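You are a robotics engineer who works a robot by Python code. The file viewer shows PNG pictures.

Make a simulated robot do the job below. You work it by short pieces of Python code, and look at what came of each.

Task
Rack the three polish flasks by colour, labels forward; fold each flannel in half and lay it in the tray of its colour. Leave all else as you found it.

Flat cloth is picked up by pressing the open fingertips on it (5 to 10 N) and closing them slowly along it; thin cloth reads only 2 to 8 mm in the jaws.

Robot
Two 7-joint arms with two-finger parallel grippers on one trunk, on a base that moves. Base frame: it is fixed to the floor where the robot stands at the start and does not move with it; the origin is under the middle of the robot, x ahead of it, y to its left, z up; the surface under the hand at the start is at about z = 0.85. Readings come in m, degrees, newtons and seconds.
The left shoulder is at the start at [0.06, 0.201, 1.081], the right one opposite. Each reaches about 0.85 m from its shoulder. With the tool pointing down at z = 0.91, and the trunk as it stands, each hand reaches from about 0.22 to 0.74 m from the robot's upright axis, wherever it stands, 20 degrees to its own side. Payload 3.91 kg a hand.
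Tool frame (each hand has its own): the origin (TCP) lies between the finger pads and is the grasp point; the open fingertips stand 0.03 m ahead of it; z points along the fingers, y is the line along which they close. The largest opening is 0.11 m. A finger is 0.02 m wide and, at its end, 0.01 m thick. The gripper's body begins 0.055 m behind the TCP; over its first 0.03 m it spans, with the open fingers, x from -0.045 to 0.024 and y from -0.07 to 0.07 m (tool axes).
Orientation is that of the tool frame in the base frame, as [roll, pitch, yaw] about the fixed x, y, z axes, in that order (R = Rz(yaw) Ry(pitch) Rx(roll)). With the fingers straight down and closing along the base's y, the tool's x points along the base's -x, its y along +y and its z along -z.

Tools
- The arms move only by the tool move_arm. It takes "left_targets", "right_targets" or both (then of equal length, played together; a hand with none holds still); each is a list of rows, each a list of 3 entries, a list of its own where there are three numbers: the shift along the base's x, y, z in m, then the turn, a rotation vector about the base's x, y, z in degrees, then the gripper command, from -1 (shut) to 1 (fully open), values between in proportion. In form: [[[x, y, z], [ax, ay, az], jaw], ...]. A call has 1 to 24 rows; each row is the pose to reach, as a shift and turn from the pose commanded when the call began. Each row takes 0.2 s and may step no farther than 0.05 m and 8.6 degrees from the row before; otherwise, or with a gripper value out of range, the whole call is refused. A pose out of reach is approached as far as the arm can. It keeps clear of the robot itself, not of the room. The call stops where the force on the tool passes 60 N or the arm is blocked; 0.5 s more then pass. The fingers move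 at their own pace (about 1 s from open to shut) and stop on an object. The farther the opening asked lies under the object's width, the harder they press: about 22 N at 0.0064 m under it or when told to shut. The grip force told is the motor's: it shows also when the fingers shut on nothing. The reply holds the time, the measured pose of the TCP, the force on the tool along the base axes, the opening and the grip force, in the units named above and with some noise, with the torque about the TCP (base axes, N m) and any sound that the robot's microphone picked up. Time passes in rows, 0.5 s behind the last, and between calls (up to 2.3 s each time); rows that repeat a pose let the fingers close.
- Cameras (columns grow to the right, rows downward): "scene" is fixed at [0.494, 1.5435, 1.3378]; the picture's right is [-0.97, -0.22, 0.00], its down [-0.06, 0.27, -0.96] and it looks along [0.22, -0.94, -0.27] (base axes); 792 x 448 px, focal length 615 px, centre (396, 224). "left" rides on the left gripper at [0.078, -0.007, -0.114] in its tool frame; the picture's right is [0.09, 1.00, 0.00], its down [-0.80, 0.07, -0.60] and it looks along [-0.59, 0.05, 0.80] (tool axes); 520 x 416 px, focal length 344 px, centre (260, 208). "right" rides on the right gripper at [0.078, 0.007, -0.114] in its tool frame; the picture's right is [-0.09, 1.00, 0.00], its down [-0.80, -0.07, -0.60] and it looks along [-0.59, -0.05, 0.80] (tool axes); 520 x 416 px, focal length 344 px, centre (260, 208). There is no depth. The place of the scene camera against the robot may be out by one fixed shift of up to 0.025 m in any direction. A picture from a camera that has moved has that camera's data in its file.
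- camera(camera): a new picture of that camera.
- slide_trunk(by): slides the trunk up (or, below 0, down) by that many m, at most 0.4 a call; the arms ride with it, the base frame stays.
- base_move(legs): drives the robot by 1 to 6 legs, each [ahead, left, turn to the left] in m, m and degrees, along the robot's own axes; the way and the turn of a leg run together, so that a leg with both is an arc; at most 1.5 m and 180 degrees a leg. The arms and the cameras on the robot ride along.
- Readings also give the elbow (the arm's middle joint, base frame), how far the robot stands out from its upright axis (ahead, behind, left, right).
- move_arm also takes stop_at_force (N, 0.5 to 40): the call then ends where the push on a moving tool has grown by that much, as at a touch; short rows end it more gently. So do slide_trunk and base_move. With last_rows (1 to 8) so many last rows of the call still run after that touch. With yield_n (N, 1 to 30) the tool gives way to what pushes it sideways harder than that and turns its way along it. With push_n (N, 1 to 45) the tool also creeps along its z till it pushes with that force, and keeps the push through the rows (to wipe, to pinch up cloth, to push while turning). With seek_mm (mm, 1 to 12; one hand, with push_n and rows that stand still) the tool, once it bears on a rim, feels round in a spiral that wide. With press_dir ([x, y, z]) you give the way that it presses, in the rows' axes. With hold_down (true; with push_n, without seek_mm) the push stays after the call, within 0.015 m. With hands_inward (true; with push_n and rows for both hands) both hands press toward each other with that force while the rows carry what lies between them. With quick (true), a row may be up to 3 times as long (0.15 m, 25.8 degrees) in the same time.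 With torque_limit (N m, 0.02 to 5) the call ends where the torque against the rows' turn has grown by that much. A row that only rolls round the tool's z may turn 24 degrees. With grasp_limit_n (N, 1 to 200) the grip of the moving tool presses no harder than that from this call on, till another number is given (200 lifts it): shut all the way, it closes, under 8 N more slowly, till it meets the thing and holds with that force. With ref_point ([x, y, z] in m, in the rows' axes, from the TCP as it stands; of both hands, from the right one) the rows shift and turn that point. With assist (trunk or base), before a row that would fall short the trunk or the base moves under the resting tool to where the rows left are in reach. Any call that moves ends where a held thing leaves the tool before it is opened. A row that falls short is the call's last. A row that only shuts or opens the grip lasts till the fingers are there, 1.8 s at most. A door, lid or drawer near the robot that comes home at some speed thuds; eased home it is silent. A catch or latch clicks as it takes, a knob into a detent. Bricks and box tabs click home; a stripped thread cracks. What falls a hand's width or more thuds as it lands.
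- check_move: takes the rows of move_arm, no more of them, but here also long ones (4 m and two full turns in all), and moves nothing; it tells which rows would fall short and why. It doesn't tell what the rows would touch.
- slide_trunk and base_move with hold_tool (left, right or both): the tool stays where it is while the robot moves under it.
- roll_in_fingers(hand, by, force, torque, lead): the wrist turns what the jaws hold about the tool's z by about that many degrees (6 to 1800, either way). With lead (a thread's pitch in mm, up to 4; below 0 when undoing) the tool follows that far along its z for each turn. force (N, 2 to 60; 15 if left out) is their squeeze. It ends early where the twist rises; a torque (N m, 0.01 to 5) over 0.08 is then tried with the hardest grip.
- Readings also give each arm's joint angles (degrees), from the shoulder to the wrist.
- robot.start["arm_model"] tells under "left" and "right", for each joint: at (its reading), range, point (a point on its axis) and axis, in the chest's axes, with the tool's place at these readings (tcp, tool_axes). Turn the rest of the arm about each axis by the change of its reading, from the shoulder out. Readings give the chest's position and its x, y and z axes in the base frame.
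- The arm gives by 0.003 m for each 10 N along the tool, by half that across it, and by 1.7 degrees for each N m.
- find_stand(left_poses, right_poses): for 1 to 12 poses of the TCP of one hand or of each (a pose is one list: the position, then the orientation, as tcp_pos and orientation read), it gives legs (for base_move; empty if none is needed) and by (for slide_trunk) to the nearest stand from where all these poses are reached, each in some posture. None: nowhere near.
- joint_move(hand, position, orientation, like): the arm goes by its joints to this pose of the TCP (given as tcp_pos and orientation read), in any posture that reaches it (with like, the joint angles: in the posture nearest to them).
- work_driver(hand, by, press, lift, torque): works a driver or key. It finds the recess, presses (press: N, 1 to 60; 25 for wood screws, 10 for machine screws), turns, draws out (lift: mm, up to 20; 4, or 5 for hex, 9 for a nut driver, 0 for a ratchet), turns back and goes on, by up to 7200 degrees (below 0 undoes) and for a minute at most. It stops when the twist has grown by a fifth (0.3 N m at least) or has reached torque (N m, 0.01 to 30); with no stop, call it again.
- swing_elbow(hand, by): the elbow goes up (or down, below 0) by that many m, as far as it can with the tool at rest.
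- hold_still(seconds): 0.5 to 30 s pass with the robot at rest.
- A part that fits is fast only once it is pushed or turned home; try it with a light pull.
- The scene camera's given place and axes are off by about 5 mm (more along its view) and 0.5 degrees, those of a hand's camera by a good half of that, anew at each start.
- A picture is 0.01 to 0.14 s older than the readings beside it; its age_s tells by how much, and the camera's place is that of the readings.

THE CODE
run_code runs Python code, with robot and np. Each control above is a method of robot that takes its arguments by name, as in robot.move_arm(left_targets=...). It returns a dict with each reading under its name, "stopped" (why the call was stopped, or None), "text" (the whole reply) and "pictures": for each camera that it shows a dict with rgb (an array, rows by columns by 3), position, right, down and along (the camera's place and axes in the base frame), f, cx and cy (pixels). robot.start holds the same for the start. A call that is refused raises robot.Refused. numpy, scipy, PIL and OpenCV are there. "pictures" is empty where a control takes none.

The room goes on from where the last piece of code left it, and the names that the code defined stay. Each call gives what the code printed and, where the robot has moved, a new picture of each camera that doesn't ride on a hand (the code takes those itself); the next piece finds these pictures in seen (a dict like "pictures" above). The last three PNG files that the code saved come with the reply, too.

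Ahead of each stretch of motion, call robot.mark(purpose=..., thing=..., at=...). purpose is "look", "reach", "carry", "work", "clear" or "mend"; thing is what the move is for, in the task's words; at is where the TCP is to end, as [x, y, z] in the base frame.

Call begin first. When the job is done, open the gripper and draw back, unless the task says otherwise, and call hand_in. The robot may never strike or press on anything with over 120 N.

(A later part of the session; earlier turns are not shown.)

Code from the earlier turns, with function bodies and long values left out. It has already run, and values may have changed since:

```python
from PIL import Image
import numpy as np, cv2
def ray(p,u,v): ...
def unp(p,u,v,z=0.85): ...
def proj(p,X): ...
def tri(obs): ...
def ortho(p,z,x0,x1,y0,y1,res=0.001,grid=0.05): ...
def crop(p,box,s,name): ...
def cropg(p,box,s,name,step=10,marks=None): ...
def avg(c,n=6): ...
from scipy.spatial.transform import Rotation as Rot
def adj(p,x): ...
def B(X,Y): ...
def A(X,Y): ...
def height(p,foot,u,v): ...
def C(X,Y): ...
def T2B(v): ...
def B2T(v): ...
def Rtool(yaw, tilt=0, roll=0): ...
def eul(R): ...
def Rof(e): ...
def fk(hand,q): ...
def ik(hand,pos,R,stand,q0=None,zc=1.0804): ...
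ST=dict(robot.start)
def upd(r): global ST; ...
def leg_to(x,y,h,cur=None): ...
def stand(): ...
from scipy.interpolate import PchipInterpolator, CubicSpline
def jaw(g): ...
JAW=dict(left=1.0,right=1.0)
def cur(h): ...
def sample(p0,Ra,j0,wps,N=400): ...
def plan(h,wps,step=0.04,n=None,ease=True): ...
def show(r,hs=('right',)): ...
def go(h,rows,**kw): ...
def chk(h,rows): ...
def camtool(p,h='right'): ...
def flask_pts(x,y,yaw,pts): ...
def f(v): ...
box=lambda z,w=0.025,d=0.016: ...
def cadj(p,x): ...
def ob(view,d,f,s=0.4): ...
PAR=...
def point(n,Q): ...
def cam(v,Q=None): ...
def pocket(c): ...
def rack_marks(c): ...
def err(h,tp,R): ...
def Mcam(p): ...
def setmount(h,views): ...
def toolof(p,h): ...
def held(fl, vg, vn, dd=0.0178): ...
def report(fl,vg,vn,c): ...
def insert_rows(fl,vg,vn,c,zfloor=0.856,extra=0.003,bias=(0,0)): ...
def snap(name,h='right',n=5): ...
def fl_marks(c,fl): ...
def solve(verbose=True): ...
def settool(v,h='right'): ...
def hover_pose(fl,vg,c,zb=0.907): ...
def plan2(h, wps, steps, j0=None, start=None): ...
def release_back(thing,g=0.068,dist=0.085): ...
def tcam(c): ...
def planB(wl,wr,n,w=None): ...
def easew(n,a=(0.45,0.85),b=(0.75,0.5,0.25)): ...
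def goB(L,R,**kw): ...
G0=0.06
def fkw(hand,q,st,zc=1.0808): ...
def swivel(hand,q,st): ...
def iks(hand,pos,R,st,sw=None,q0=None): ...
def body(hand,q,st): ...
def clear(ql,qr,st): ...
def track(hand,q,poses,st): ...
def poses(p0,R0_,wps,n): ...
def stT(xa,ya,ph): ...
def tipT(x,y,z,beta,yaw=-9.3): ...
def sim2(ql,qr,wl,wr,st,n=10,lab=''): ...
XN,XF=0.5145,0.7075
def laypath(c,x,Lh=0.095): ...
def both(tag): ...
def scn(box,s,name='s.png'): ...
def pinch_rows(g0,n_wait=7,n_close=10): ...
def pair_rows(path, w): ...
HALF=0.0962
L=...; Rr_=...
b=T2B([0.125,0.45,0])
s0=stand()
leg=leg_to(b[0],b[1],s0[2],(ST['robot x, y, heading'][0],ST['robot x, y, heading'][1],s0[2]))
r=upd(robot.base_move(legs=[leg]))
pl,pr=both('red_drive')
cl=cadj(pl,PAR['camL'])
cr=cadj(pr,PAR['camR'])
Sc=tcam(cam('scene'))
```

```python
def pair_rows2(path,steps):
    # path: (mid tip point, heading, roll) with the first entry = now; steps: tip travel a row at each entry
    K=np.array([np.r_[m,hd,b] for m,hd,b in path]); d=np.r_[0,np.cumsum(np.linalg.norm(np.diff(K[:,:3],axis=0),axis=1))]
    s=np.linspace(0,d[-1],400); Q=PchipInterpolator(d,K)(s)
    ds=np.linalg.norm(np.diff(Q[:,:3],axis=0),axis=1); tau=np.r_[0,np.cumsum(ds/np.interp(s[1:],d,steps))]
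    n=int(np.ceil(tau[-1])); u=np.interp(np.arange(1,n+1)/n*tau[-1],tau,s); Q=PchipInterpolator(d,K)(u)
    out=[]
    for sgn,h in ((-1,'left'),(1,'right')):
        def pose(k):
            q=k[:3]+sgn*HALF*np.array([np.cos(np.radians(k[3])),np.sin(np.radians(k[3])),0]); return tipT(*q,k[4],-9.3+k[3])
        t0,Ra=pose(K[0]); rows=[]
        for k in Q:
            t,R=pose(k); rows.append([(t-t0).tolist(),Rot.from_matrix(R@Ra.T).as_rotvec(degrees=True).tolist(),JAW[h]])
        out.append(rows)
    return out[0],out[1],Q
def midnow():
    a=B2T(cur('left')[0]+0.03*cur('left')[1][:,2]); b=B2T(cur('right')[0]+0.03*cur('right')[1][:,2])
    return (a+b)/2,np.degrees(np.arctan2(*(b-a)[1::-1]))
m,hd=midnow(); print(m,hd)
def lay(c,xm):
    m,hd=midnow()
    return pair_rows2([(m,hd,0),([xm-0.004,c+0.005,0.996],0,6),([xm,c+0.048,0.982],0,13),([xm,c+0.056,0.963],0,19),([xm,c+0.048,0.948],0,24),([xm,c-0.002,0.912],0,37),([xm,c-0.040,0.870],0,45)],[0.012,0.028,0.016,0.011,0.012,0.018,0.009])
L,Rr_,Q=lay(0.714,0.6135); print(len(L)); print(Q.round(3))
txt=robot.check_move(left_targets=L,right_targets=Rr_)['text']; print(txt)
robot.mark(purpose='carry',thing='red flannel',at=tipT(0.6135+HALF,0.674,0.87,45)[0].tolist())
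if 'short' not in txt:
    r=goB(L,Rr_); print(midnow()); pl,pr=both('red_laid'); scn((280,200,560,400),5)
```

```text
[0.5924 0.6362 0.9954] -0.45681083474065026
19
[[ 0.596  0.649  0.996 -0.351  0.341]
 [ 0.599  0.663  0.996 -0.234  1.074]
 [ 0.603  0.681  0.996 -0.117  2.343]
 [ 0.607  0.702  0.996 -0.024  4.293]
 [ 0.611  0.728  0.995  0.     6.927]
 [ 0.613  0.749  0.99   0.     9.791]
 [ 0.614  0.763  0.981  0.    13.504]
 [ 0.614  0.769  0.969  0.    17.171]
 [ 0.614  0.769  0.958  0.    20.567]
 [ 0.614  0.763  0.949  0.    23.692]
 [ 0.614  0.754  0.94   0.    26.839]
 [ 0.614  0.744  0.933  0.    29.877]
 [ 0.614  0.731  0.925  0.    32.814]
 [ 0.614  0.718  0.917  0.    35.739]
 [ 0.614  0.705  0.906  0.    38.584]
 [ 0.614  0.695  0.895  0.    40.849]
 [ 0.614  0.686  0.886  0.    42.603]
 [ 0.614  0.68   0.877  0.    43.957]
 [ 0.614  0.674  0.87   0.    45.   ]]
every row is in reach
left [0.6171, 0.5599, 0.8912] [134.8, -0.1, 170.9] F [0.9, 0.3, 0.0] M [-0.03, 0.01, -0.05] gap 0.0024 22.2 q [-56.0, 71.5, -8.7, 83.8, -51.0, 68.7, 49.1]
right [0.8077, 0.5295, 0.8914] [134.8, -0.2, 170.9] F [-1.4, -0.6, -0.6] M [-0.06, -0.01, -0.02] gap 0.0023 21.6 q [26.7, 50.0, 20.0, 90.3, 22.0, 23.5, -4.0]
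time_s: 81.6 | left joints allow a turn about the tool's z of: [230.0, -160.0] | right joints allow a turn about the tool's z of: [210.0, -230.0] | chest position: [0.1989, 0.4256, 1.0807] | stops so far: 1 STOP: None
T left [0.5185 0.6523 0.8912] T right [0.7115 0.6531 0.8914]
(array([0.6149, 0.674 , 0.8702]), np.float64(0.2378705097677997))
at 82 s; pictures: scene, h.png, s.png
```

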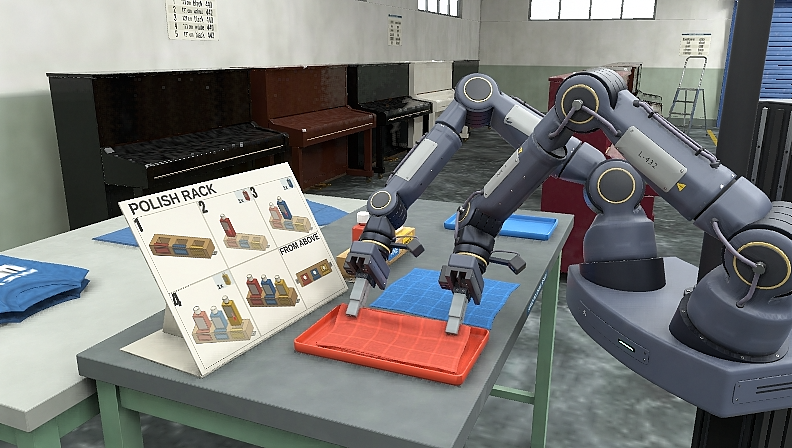

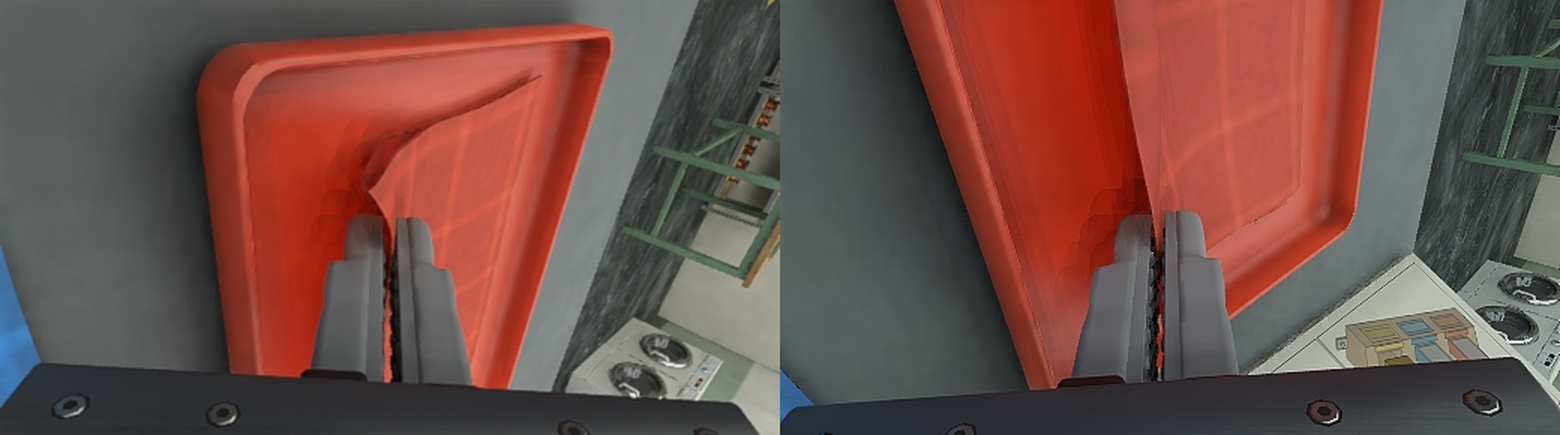

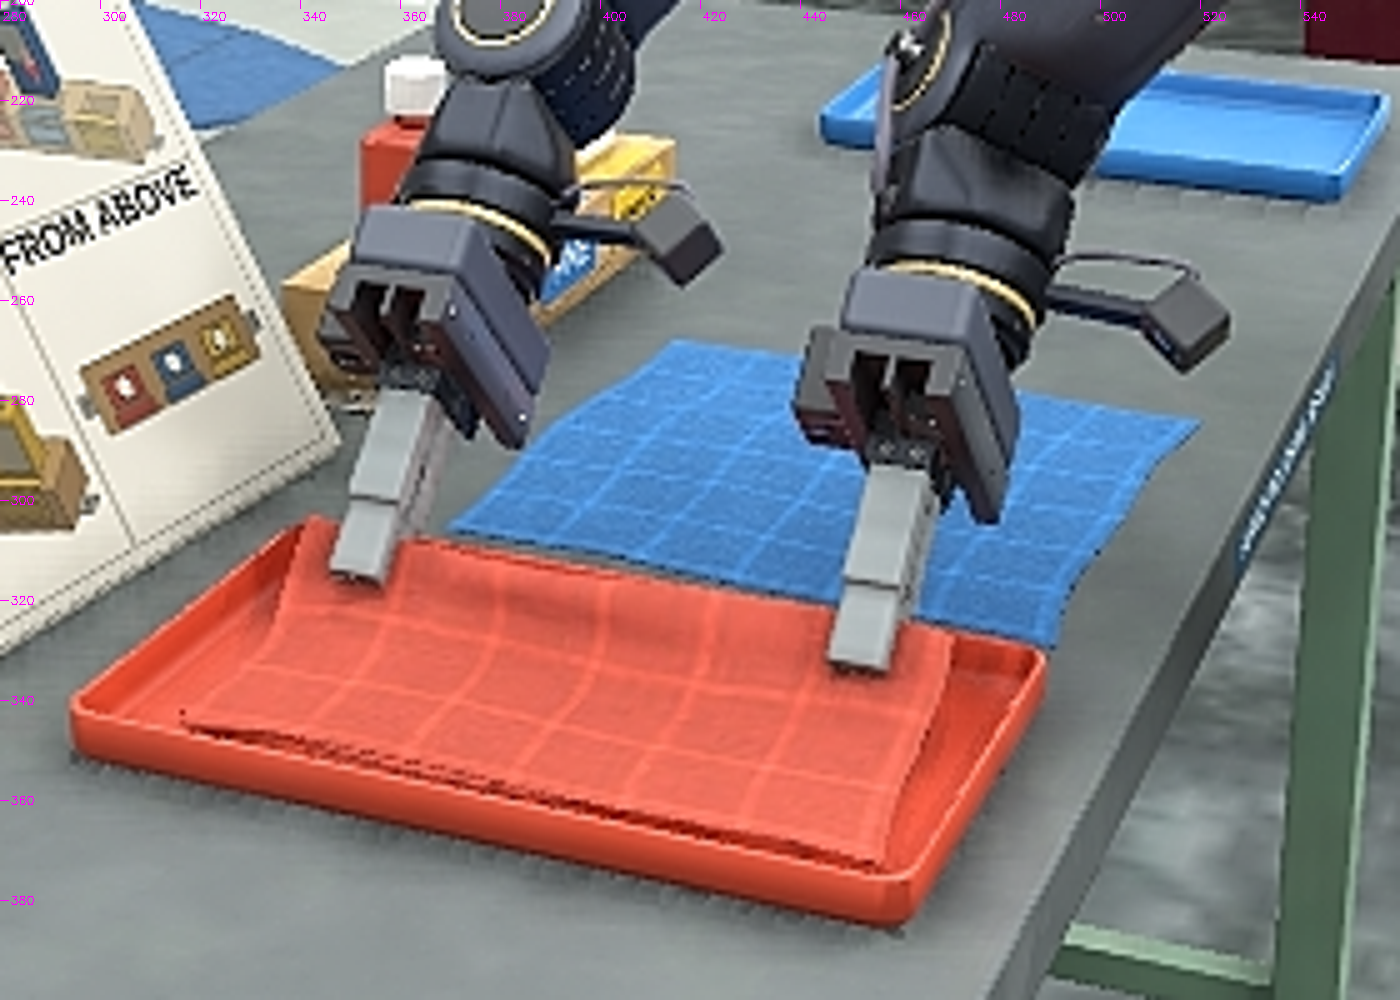

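```python
def release_cloth(thing):
    j=jaw(0.017); rows=[[[0,0,0],[0,0,0],j]]
    for dy,dz in [(-0.005,0.003),(-0.014,0.009),(-0.026,0.017),(-0.040,0.029),(-0.055,0.045)]:
        rows.append([T2B([0,dy,dz]).tolist(),[0,0,0],j])
    robot.mark(purpose='clear',thing=thing,at=(cur('right')[0]+rows[-1][0]).tolist())
    return goB(rows,rows)
r=release_cloth('red flannel'); pl,pr=both('red_rel'); ps=scn((280,200,560,400),5)
```

```text
left [0.6077, 0.5044, 0.9358] [135.0, -0.2, 170.8] F [0.7, -0.4, 0.1] M [-0.01, 0.0, 0.0] gap 0.0172 0.1 q [-61.1, 69.5, -5.6, 79.0, -46.6, 77.7, 46.9]
right [0.7974, 0.473, 0.9356] [134.8, -0.3, 170.9] F [0.4, 0.5, 0.3] M [0.01, 0.04, -0.02] gap 0.0173 0.0 q [32.5, 40.2, 21.3, 95.4, 22.5, 29.7, -5.1]
time_s: 83.7 | left joints allow a turn about the tool's z of: [230.0, -160.0] | right joints allow a turn about the tool's z of: [200.0, -230.0] | chest position: [0.1987, 0.4253, 1.0806] | stops so far: 1 STOP: None
T left [0.5182 0.596  0.9358] T right [0.7105 0.5956 0.9356]
at 84 s; pictures: scene, h.png, s.png
```

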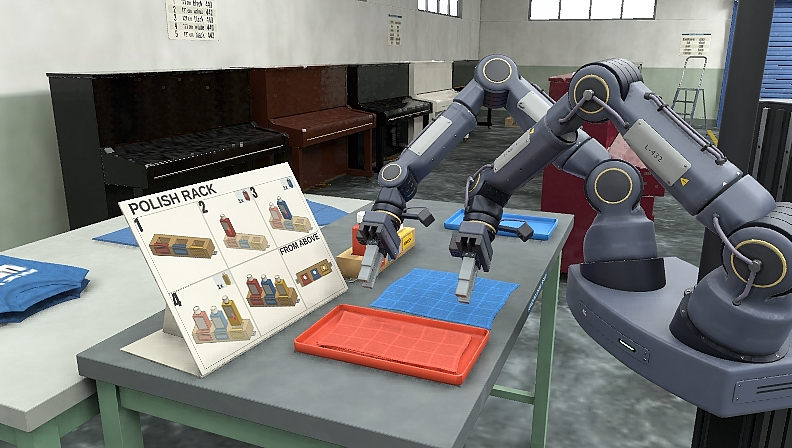

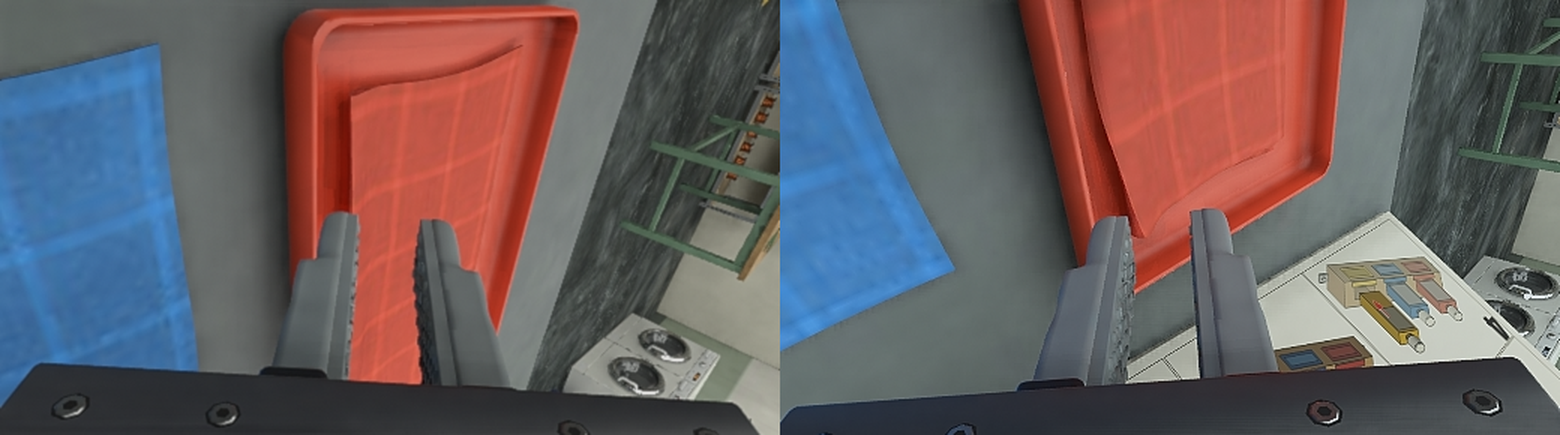

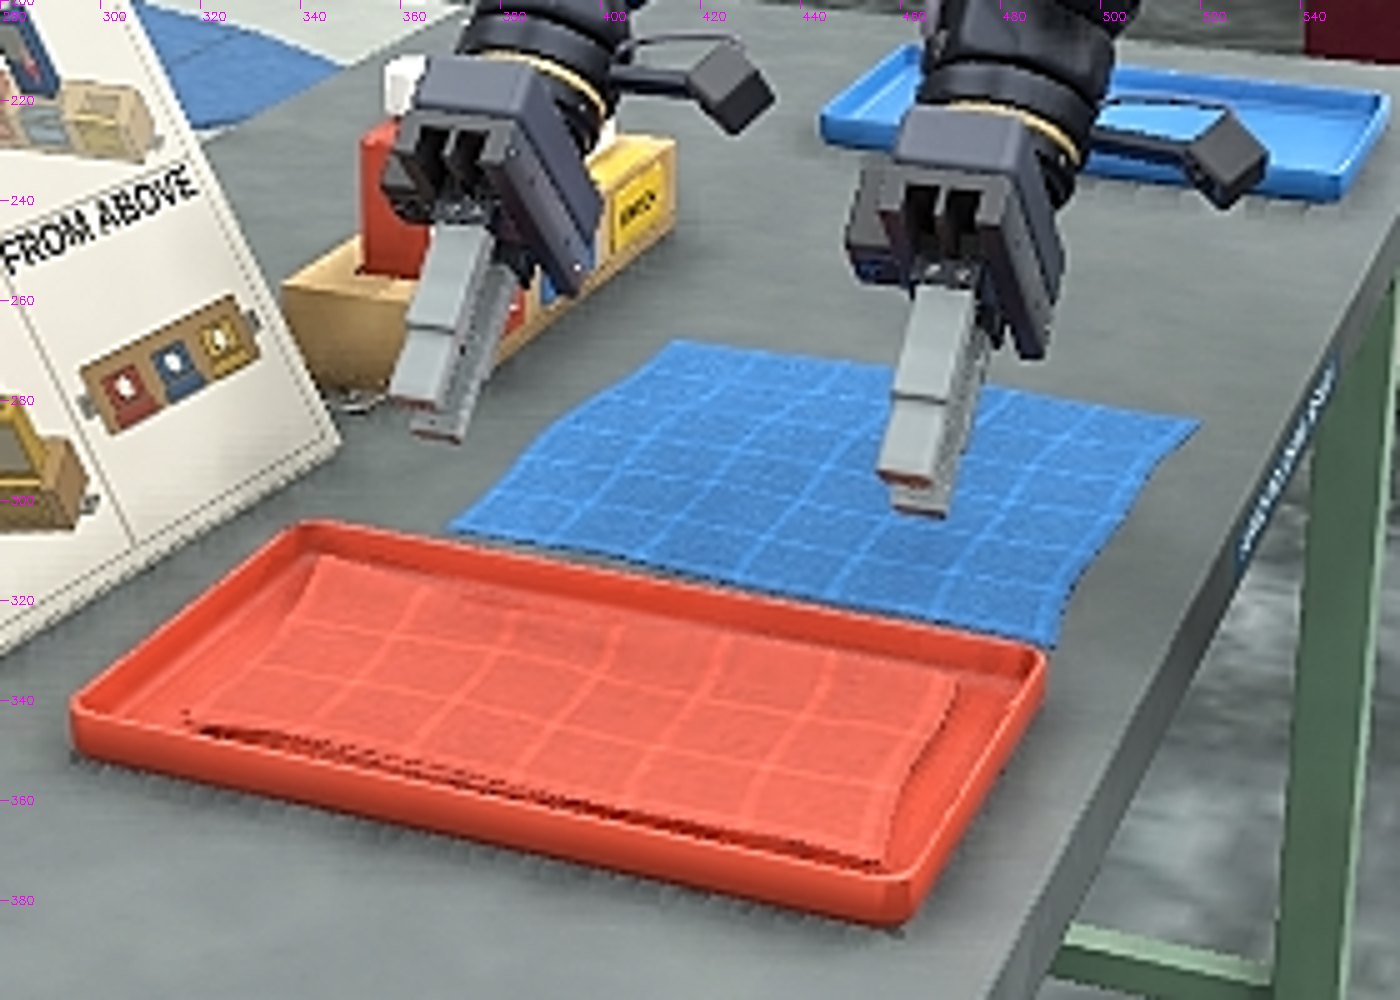

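```python
wl=[(*tipT(0.508,0.51,0.905,14,-10.5),jaw(G0)),(*tipT(0.502,0.456,0.8575,0,-11.5),jaw(G0))]
wr=[(*tipT(0.701,0.505,0.905,14,-10.5),jaw(G0)),(*tipT(0.695,0.4485,0.8575,0,-11.5),jaw(G0))]
L,Rr_=planB(wl,wr,11,easew(11))
txt=robot.check_move(left_targets=L,right_targets=Rr_)['text']; print(txt)
robot.mark(purpose='reach',thing='blue flannel',at=T2B([0.695,0.4485,0.881]).tolist())
if 'short' not in txt:
    r=goB(L,Rr_); pl,pr=both('blu_down')
    cl=cadj(pl,PAR['camL']); cr=cadj(pr,PAR['camR'])
    Image.fromarray(np.hstack([ortho(tcam(c),0.852,0.43,0.77,0.28,0.62,res=0.0005) for c in (cl,cr)])).save('a.png')
```

```text
every row is in reach
left [0.5673, 0.37, 0.8887] [179.6, -0.1, 168.7] F [-0.6, 0.2, -0.3] M [0.0, 0.03, 0.0] gap 0.0605 0.0 q [-49.0, 66.7, 13.9, 83.9, -30.9, 52.2, 42.6]
right [0.7571, 0.3323, 0.8871] [180.0, 0.0, 168.4] F [-0.7, -0.2, -0.6] M [0.0, 0.04, 0.0] gap 0.0605 0.0 q [3.6, 36.4, -17.6, 99.4, -13.7, 40.0, 30.7]
time_s: 87.0 | left joints allow a turn about the tool's z of: [230.0, -180.0] | right joints allow a turn about the tool's z of: [180.0, -230.0] | chest position: [0.1987, 0.4255, 1.0809] | stops so far: 1 STOP: None
T left [0.5    0.4568 0.8887] T right [0.6934 0.4503 0.8871]
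at 87 s; pictures: scene, h.png, a.png
```

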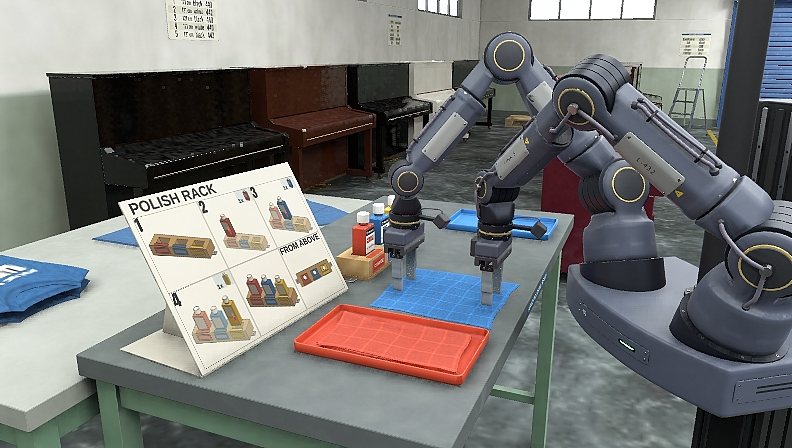

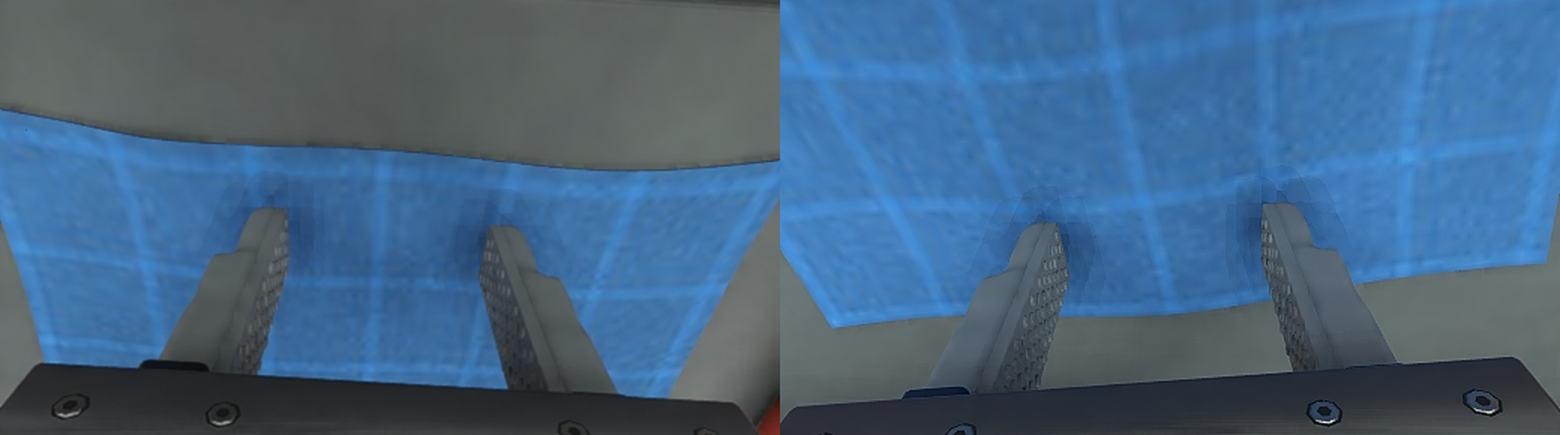

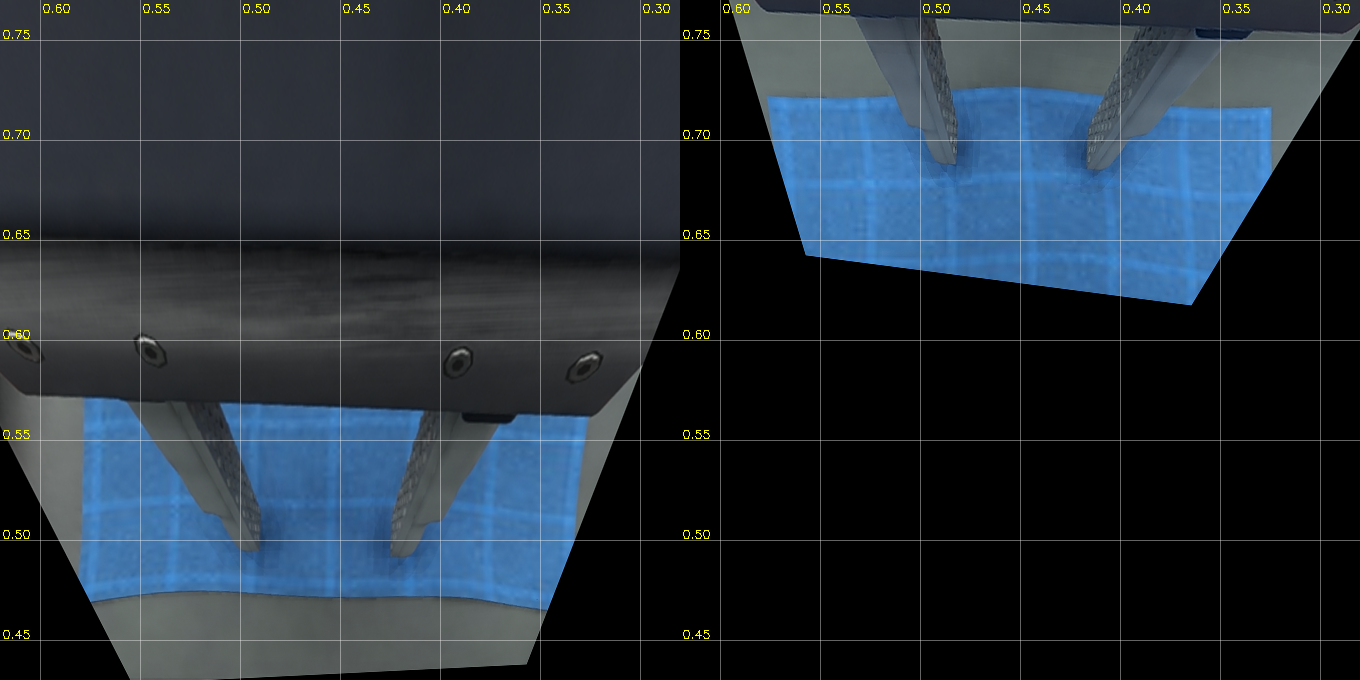

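```python
robot.mark(purpose='work',thing='blue flannel',at=T2B([0.695,0.4485,0.881]).tolist())
rows=pinch_rows(G0)
r=goB(rows,rows,push_n=7); pl,pr=both('blu_pinch'); scn((350,220,540,340),7)
# plan the rest
ql=np.array(ST['left_joint angles']); qr=np.array(ST['right_joint angles']); s2=stand()
for yl in [0.45,0.50]:
    a1,b1=sim2(ql,qr,[tipT(0.505,0.46,0.92,0),tipT(XN,yl,0.998,0)],[tipT(0.698,0.455,0.92,0),tipT(XF,yl,0.998,0)],s2,lab='lift2 %.2f'%yl)
    for xb,yb in [(0.08,-0.25),(0.08,-0.32),(0.08,-0.38)]:
        s3=stT(xb,yb,35.9); print(' --',xb,yb)
        a,b=sim2(a1,b1,[tipT(XN,-0.108+0.055,0.97,18)],[tipT(XF,-0.108+0.055,0.97,18)],s3,lab='over')
        a,b=sim2(a,b,laypath(-0.108,XN),laypath(-0.108,XF),s3,lab='lay')
        a,b=sim2(a,b,[tipT(XN,-0.20,0.915,45)],[tipT(XF,-0.20,0.915,45)],s3,lab='off')
```

```text
left [0.5692, 0.3698, 0.881] [179.9, -0.1, 168.7] F [-1.3, 0.3, 8.5] M [0.0, 0.15, -0.03] gap 0.0026 22.1 q [-48.9, 67.7, 13.6, 83.5, -31.0, 51.3, 42.3]
right [0.7579, 0.3318, 0.8813] [179.7, 0.1, 168.8] F [-0.6, 0.1, 4.8] M [-0.01, -0.03, 0.01] gap 0.0029 22.3 q [4.3, 37.2, -17.4, 99.3, -13.5, 39.0, 30.0]
time_s: 93.4 | left joints allow a turn about the tool's z of: [230.0, -180.0] | right joints allow a turn about the tool's z of: [180.0, -230.0] | chest position: [0.1973, 0.4244, 1.0813] | stops so far: 1 STOP: None
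T left [0.502  0.4569 0.881 ] T right [0.6943 0.4499 0.8813]
lift2 0.45 L [-50.  57.  18.  73. -25.  72.  39.] R [ -2.  24. -17.  90. -14.  63.  28.] sw 25 -14 clear (np.float64(0.02), 18, 15) 0.02 minelb 73
 -- 0.08 -0.25
over L [-41.  57.   7.  73. -39.  74.  28.] R [-1. 44. -7. 68.  0. 57. 31.] sw 20 -15 clear (np.float64(0.022), 18, 15) 0.022 minelb 68
lay L [-61.  85.  -1.  58. -47.  85.  45.] R [ 40.  46.  18.  88.  24.  36. -15.] sw 8 -31 clear (np.float64(0.035), 18, 15) 0.035 minelb 58
off L [-66.  86.   1.  48. -45.  95.  42.] R [ 45.  38.  19.  89.  24.  44. -16.] sw 9 -28 clear (np.float64(0.04), 15, 6) 0.04 minelb 48
 -- 0.08 -0.32
over L [-35.  54.   6.  75. -41.  72.  21.] R [-6. 53. -7. 56. -1. 62. 37.] sw 21 -15 clear (np.float64(0.023), 18, 15) 0.023 minelb 56
lay L [-55.  79.  -3.  67. -51.  78.  45.] R [33. 51. 20. 84. 19. 32. -5.] sw 8 -34 clear (np.float64(0.039), 18, 15) 0.039 minelb 60
off L [-60.  79.  -1.  61. -48.  87.  43.] R [39. 42. 21. 88. 20. 38. -7.] sw 9 -32 clear (np.float64(0.041), 21, 23) 0.053 minelb 61
 -- 0.08 -0.38
over L [-29.  53.   5.  74. -42.  70.  15.] R [-9. 62. -6. 40. -1. 68. 41.] sw 21 -15 clear (np.float64(0.024), 18, 15) 0.024 minelb 40
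lay L [-50.  75.  -5.  73. -55.  73.  44.] R [25. 55. 20. 78. 15. 30.  3.] sw 8 -36 clear (np.float64(0.041), 18, 15) 0.041 minelb 47
off L [-55.  74.  -2.  69. -51.  81.  42.] R [31. 46. 21. 84. 16. 35.  1.] sw 9 -34 clear (np.float64(0.041), 21, 23) 0.06 minelb 69
lift2 0.50 L [-45.  53.  17.  78. -26.  70.  35.] R [ -6.  28. -16.  85. -14.  65.  33.] sw 25 -13 clear (np.float64(0.027), 18, 15) 0.027 minelb 78
 -- 0.08 -0.25
over L [-41.  57.   7.  73. -39.  74.  28.] R [-1. 44. -7. 68. -0. 57. 31.] sw 20 -16 clear (np.float64(0.028), 18, 15) 0.028 minelb 68
lay L [-61.  85.  -1.  58. -47.  85.  46.] R [ 40.  46.  19.  88.  24.  36. -15.] sw 9 -31 clear (np.float64(0.036), 18, 15) 0.036 minelb 58
off L [-66.  86.   1.  48. -45.  95.  42.] R [ 46.  38.  19.  89.  24.  44. -16.] sw 9 -29 clear (np.float64(0.041), 15, 6) 0.041 minelb 48
 -- 0.08 -0.32
over L [-35.  54.   6.  75. -41.  72.  21.] R [-6. 53. -6. 56. -1. 62. 37.] sw 21 -15 clear (np.float64(0.029), 18, 15) 0.029 minelb 56
lay L [-55.  79.  -3.  67. -51.  78.  45.] R [33. 51. 21. 84. 19. 32. -5.] sw 9 -35 clear (np.float64(0.04), 18, 15) 0.04 minelb 60
off L [-60.  79.  -0.  61. -48.  87.  43.] R [39. 42. 22. 88. 19. 38. -7.] sw 9 -33 clear (np.float64(0.041), 21, 23) 0.053 minelb 61
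 -- 0.08 -0.38
over L [-29.  53.   5.  74. -42.  70.  15.] R [-9. 62. -6. 40. -1. 68. 41.] sw 21 -15 clear (np.float64(0.029), 18, 15) 0.029 minelb 40
lay L [-50.  75.  -5.  73. -55.  73.  44.] R [26. 55. 20. 78. 15. 30.  3.] sw 8 -36 clear (np.float64(0.041), 18, 15) 0.041 minelb 47
off L [-55.  74.  -2.  69. -51.  81.  42.] R [31. 46. 22. 84. 16. 35.  1.] sw 9 -34 clear (np.float64(0.041), 21, 23) 0.06 minelb 69
at 93 s; pictures: scene, h.png, s.png
```

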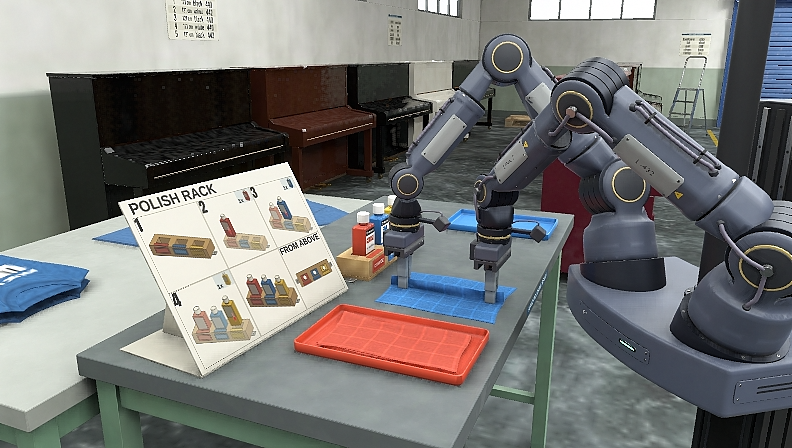

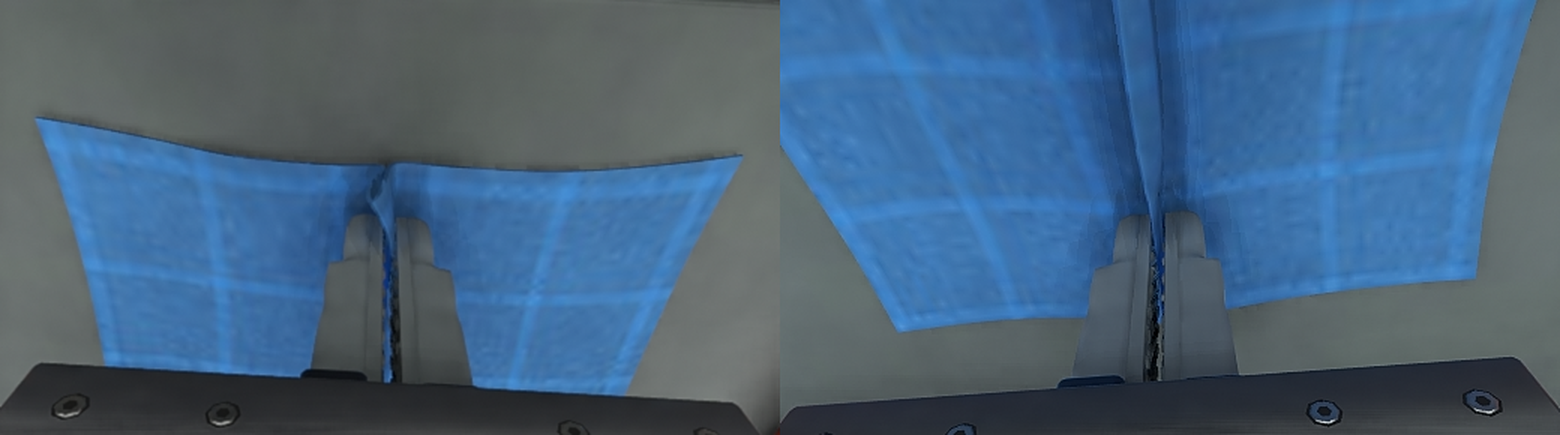

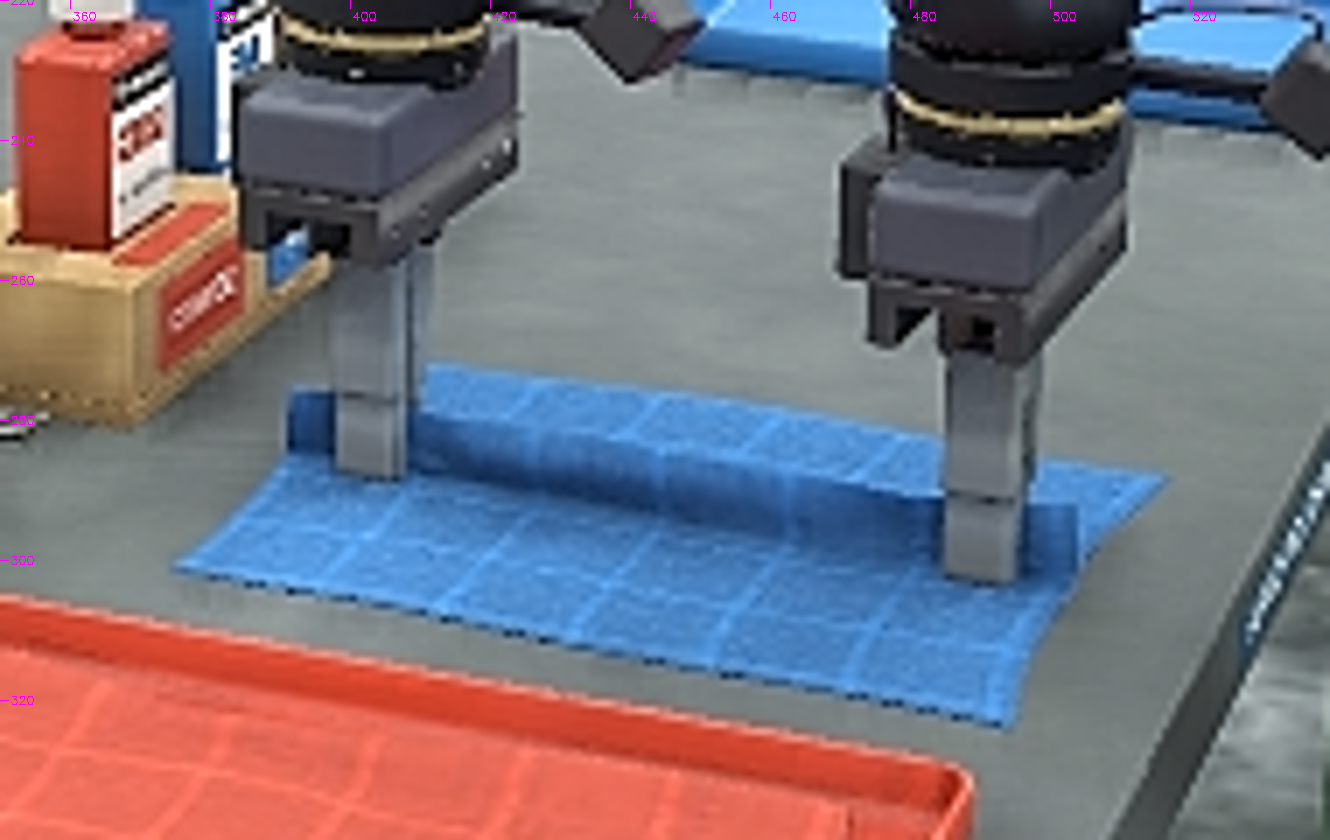

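```python
def laypathL(c,x,Lh=0.095):
    return [tipT(x,c-0.048,0.948,-24),tipT(x,c+0.002,0.912,-37),tipT(x,c+0.04,0.87,-45)]
for yl in [0.43,0.47]:
    a1,b1=sim2(ql,qr,[tipT(0.505,0.455,0.92,0),tipT(XN,yl,0.998,0)],[tipT(0.698,0.45,0.92,0),tipT(XF,yl,0.998,0)],s2,lab='lift2 %.2f'%yl)
    for xb,yb in [(0.10,-0.164-(yl-0.452)+0.02)]:
        s3=stT(xb,yb,35.9); print(' -- left-lay',xb,yb)
        a,b=sim2(a1,b1,[tipT(XN,-0.164,0.965,-16)],[tipT(XF,-0.164,0.965,-16)],s3,lab='over')
        a,b=sim2(a,b,laypathL(-0.108,XN),laypathL(-0.108,XF),s3,lab='lay')
        a,b=sim2(a,b,[tipT(XN,-0.013,0.915,-45)],[tipT(XF,-0.013,0.915,-45)],s3,lab='off')
a1,b1=sim2(ql,qr,[tipT(0.505,0.46,0.92,0),tipT(XN+0.01,0.52,0.998,0)],[tipT(0.698,0.455,0.92,0),tipT(XF+0.01,0.52,0.998,0)],s2,lab='lift2')
for xb,yb in [(0.085,-0.18),(0.08,-0.22)]:
    s3=stT(xb,yb,35.9); print(' -- right-lay',xb,yb)
    a,b=sim2(a1,b1,[tipT(XN,-0.108+0.055,0.97,18)],[tipT(XF,-0.108+0.055,0.97,18)],s3,lab='over')
    a,b=sim2(a,b,laypath(-0.108,XN),laypath(-0.108,XF),s3,lab='lay')
    a,b=sim2(a,b,[tipT(XN,-0.20,0.915,45)],[tipT(XF,-0.20,0.915,45)],s3,lab='off')
# base corner and table leg, from the scene picture
Sc=tcam(cam('scene')); 
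for v,u in [(260,559),(300,557),(400,549),(447,545)]:
    o,d=ray(Sc,u,v); print('leg',[ (o+d*(yy-o[1])/d[1]).round(3) for yy in (-0.24,-0.27)])
```

```text
lift2 0.43 L [-53.  59.  18.  71. -25.  73.  41.] R [  0.  22. -17.  91. -14.  63.  26.] sw 25 -14 clear (np.float64(0.017), 18, 15) 0.017 minelb 71
 -- left-lay 0.1 -0.12199999999999998
over L [-43.  63.  24.  72. -19.  61.  34.] R [ -3.  33. -22.  85. -25.  67.  33.] sw 32 -8 clear (np.float64(0.018), 18, 15) 0.018 minelb 71
lay L [ -7.  74.  37.  83. -12.  45.   3.] R [-12.  69. -25.  59. -31.  86.  49.] sw 54 3 clear (np.float64(0.026), 18, 15) 0.026 minelb 59
off L [ -2.  67.  39.  82. -11.  54.   1.] R [-15.  72. -24.  46. -29.  98.  46.] sw 54 3 clear (np.float64(0.04), 18, 15) 0.04 minelb 46
lift2 0.47 L [-48.  55.  18.  75. -25.  71.  38.] R [ -3.  26. -16.  88. -14.  64.  30.] sw 25 -13 clear (np.float64(0.023), 18, 15) 0.023 minelb 75
 -- left-lay 0.1 -0.16199999999999998
over L [-39.  60.  23.  75. -19.  60.  30.] R [ -6.  37. -21.  81. -23.  69.  36.] sw 32 -8 clear (np.float64(0.024), 18, 15) 0.024 minelb 75
lay L [ -3.  72.  36.  82. -11.  49.  -1.] R [-13.  74. -24.  49. -29.  92.  48.] sw 53 4 clear (np.float64(0.028), 18, 15) 0.028 minelb 49
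off L [  1.  66.  37.  80. -10.  58.  -3.] R [-15.  80. -24.  31. -28. 106.  44.] sw 53 4 clear (np.float64(0.04), 18, 15) 0.04 minelb 31
lift2 L [-43.  53.  17.  77. -26.  71.  33.] R [ -6.  32. -15.  81. -13.  66.  34.] sw 26 -13 clear (np.float64(0.027), 18, 15) 0.027 minelb 77
 -- right-lay 0.085 -0.18
over L [-48.  61.   9.  70. -37.  77.  33.] R [ 4. 36. -7. 78.  1. 55. 24.] sw 20 -16 clear (np.float64(0.027), 18, 15) 0.027 minelb 70
lay L [-67.  91.   1.  45. -44.  93.  45.] R [ 46.  42.  15.  90.  29.  42. -25.] sw 9 -26 clear (np.float64(0.031), 18, 15) 0.031 minelb 45
off L [-72.  96.   2.  28. -43. 105.  39.] R [ 51.  35.  14.  90.  28.  52. -25.] sw 8 -23 clear (np.float64(0.004), 14, 5) 0.004 minelb 28
 -- right-lay 0.08 -0.22
over L [-44.  59.   8.  72. -38.  75.  30.] R [ 1. 41. -7. 72.  0. 56. 28.] sw 20 -16 clear (np.float64(0.027), 18, 15) 0.027 minelb 72
lay L [-63.  87.  -0.  53. -46.  88.  45.] R [ 43.  44.  18.  89.  26.  39. -19.] sw 9 -29 clear (np.float64(0.033), 18, 15) 0.033 minelb 53
off L [-68.  90.   2.  40. -44.  99.  41.] R [ 48.  36.  17.  89.  25.  48. -20.] sw 9 -27 clear (np.float64(0.026), 15, 6) 0.026 minelb 40
leg [array([ 0.452, -0.24 ,  0.727]), array([ 0.455, -0.27 ,  0.717])]
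leg [array([ 0.448, -0.24 ,  0.595]), array([ 0.451, -0.27 ,  0.583])]
leg [array([ 0.445, -0.24 ,  0.24 ]), array([ 0.449, -0.27 ,  0.222])]
leg [array([ 0.445, -0.24 ,  0.06 ]), array([ 0.448, -0.27 ,  0.039])]
at 93 s; pictures: none, as the robot has not moved
```

```python
L,Rr_=pair_rows([([0.600,0.4535,0.885],-2,0),([0.607,0.456,0.95],-1,0),([0.618,0.462,0.998],0,0)],[0.25,0.5,0.8,1,1,1,1,1,0.8,0.4])
txt=robot.check_move(left_targets=L,right_targets=Rr_)['text']; print(txt)
robot.mark(purpose='work',thing='blue flannel',at=tipT(0.618+HALF,0.462,0.998,0)[0].tolist())
if 'short' not in txt:
    r=goB(L,Rr_); pl,pr=both('blu_lift'); scn((340,170,560,340),6)
```

```text
every row is in reach
left [0.5893, 0.3714, 1.0241] [179.8, 0.0, 170.6] F [-0.7, -0.8, 0.2] M [0.02, -0.02, 0.01] gap 0.0026 22.2 q [-49.9, 56.8, 16.8, 73.2, -24.9, 71.6, 37.8]
right [0.7797, 0.3395, 1.0254] [180.0, -0.2, 170.3] F [-0.5, 0.3, -0.2] M [0.02, 0.01, -0.03] gap 0.0029 21.4 q [-2.4, 25.5, -17.0, 87.8, -13.9, 63.8, 29.2]
time_s: 96.0 | left joints allow a turn about the tool's z of: [230.0, -180.0] | right joints allow a turn about the tool's z of: [170.0, -220.0] | chest position: [0.1981, 0.4241, 1.0811] | stops so far: 1 STOP: None
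T left [0.5215 0.4618 1.0241] T right [0.7146 0.461  1.0254]
at 97 s; pictures: scene, h.png, s.png
```

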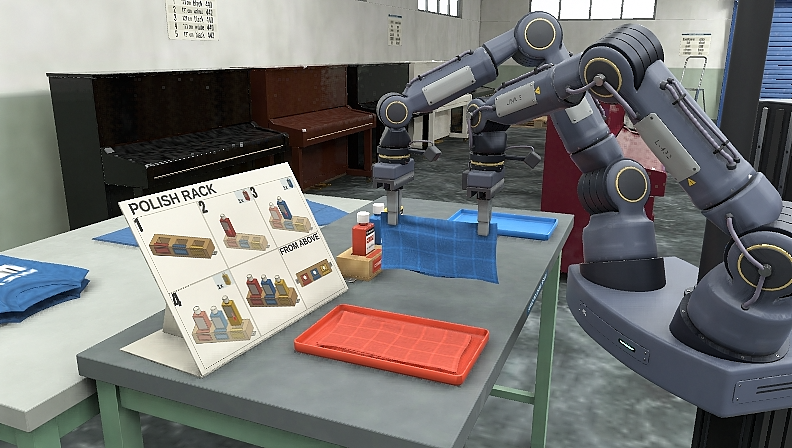

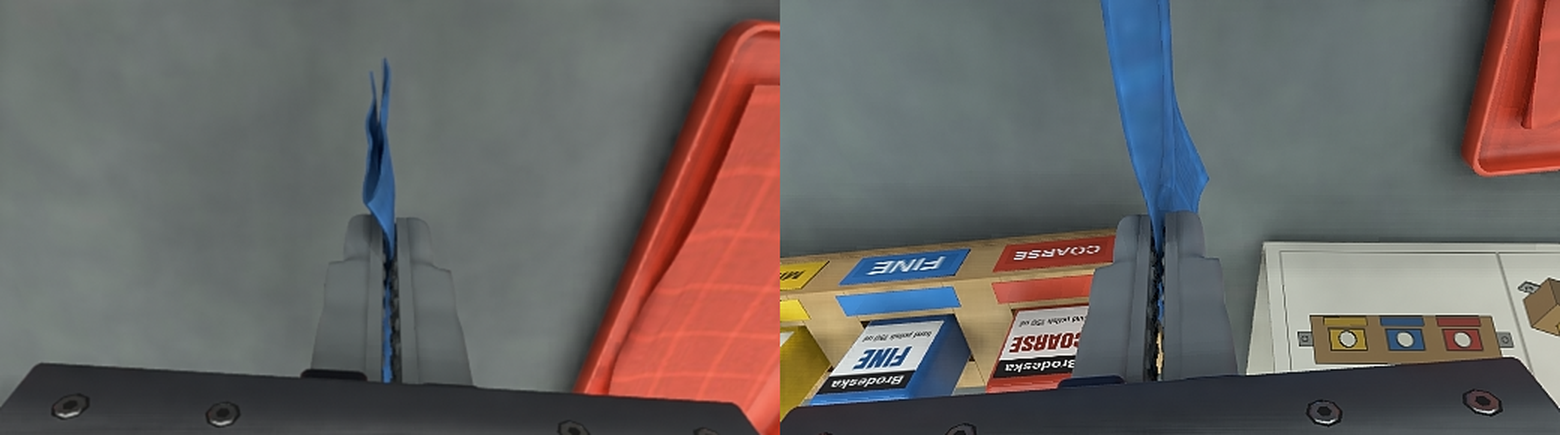

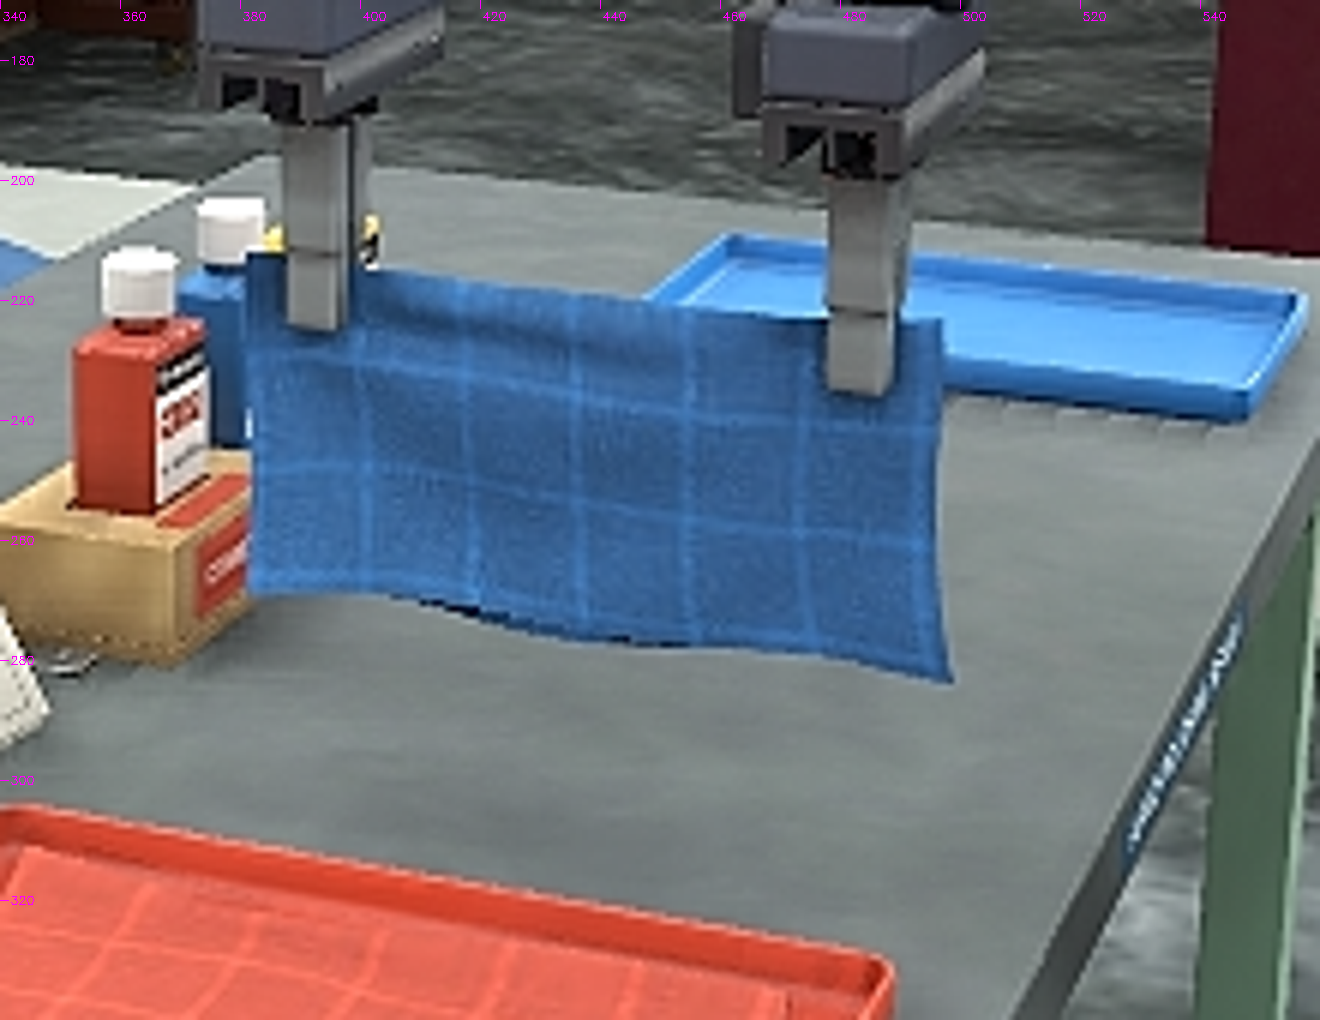

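```python
b=T2B([0.102,-0.115,0]); s0=stand(); leg=leg_to(b[0],b[1],s0[2],(ST['robot x, y, heading'][0],ST['robot x, y, heading'][1],s0[2])); print(leg)
robot.mark(purpose='carry',thing='blue flannel',at=tipT(XF,-0.068,0.87,-45)[0].tolist())
r=upd(robot.base_move(legs=[leg])); show(r,('left','right')); print(r['robot x, y, heading'],B2T([*r['robot x, y, heading'][:2],0]),B2T(r['left_tcp_pos']),B2T(r['right_tcp_pos']))
pl,pr=both('blu_drive'); ps=scn((400,140,600,270),7)
cl=cadj(pl,PAR['camL']); cr=cadj(pr,PAR['camR'])
Image.fromarray(np.hstack([ortho(tcam(c),0.867,0.42,0.84,-0.28,0.07,res=0.0005) for c in (cl,cr)])).save('a.png')
```

```text
[-0.35056336743230787, -0.4464852892163981, 0.0]
left [0.474, -0.1809, 1.0256] [179.9, -0.1, 170.8] F [0.1, 0.7, 0.4] M [0.0, -0.04, 0.01] gap 0.0026 21.8 q [-49.9, 56.7, 16.8, 73.3, -24.9, 71.6, 37.9]
right [0.6656, -0.2113, 1.0257] [180.0, -0.2, 170.4] F [-0.6, -0.7, 0.2] M [0.0, 0.02, -0.03] gap 0.0029 21.8 q [-2.4, 25.6, -17.0, 87.8, -13.8, 63.7, 29.2]
time_s: 100.8 | chest position: [0.0841, -0.128, 1.0808] | stops so far: 1 STOP: None
[0.0809, -0.1296, 26.7] [ 0.1008 -0.1148  0.    ] [ 0.497  -0.1019  1.0256] [ 0.691  -0.101   1.0257]
at 102 s; pictures: scene, h.png, s.png, a.png
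```

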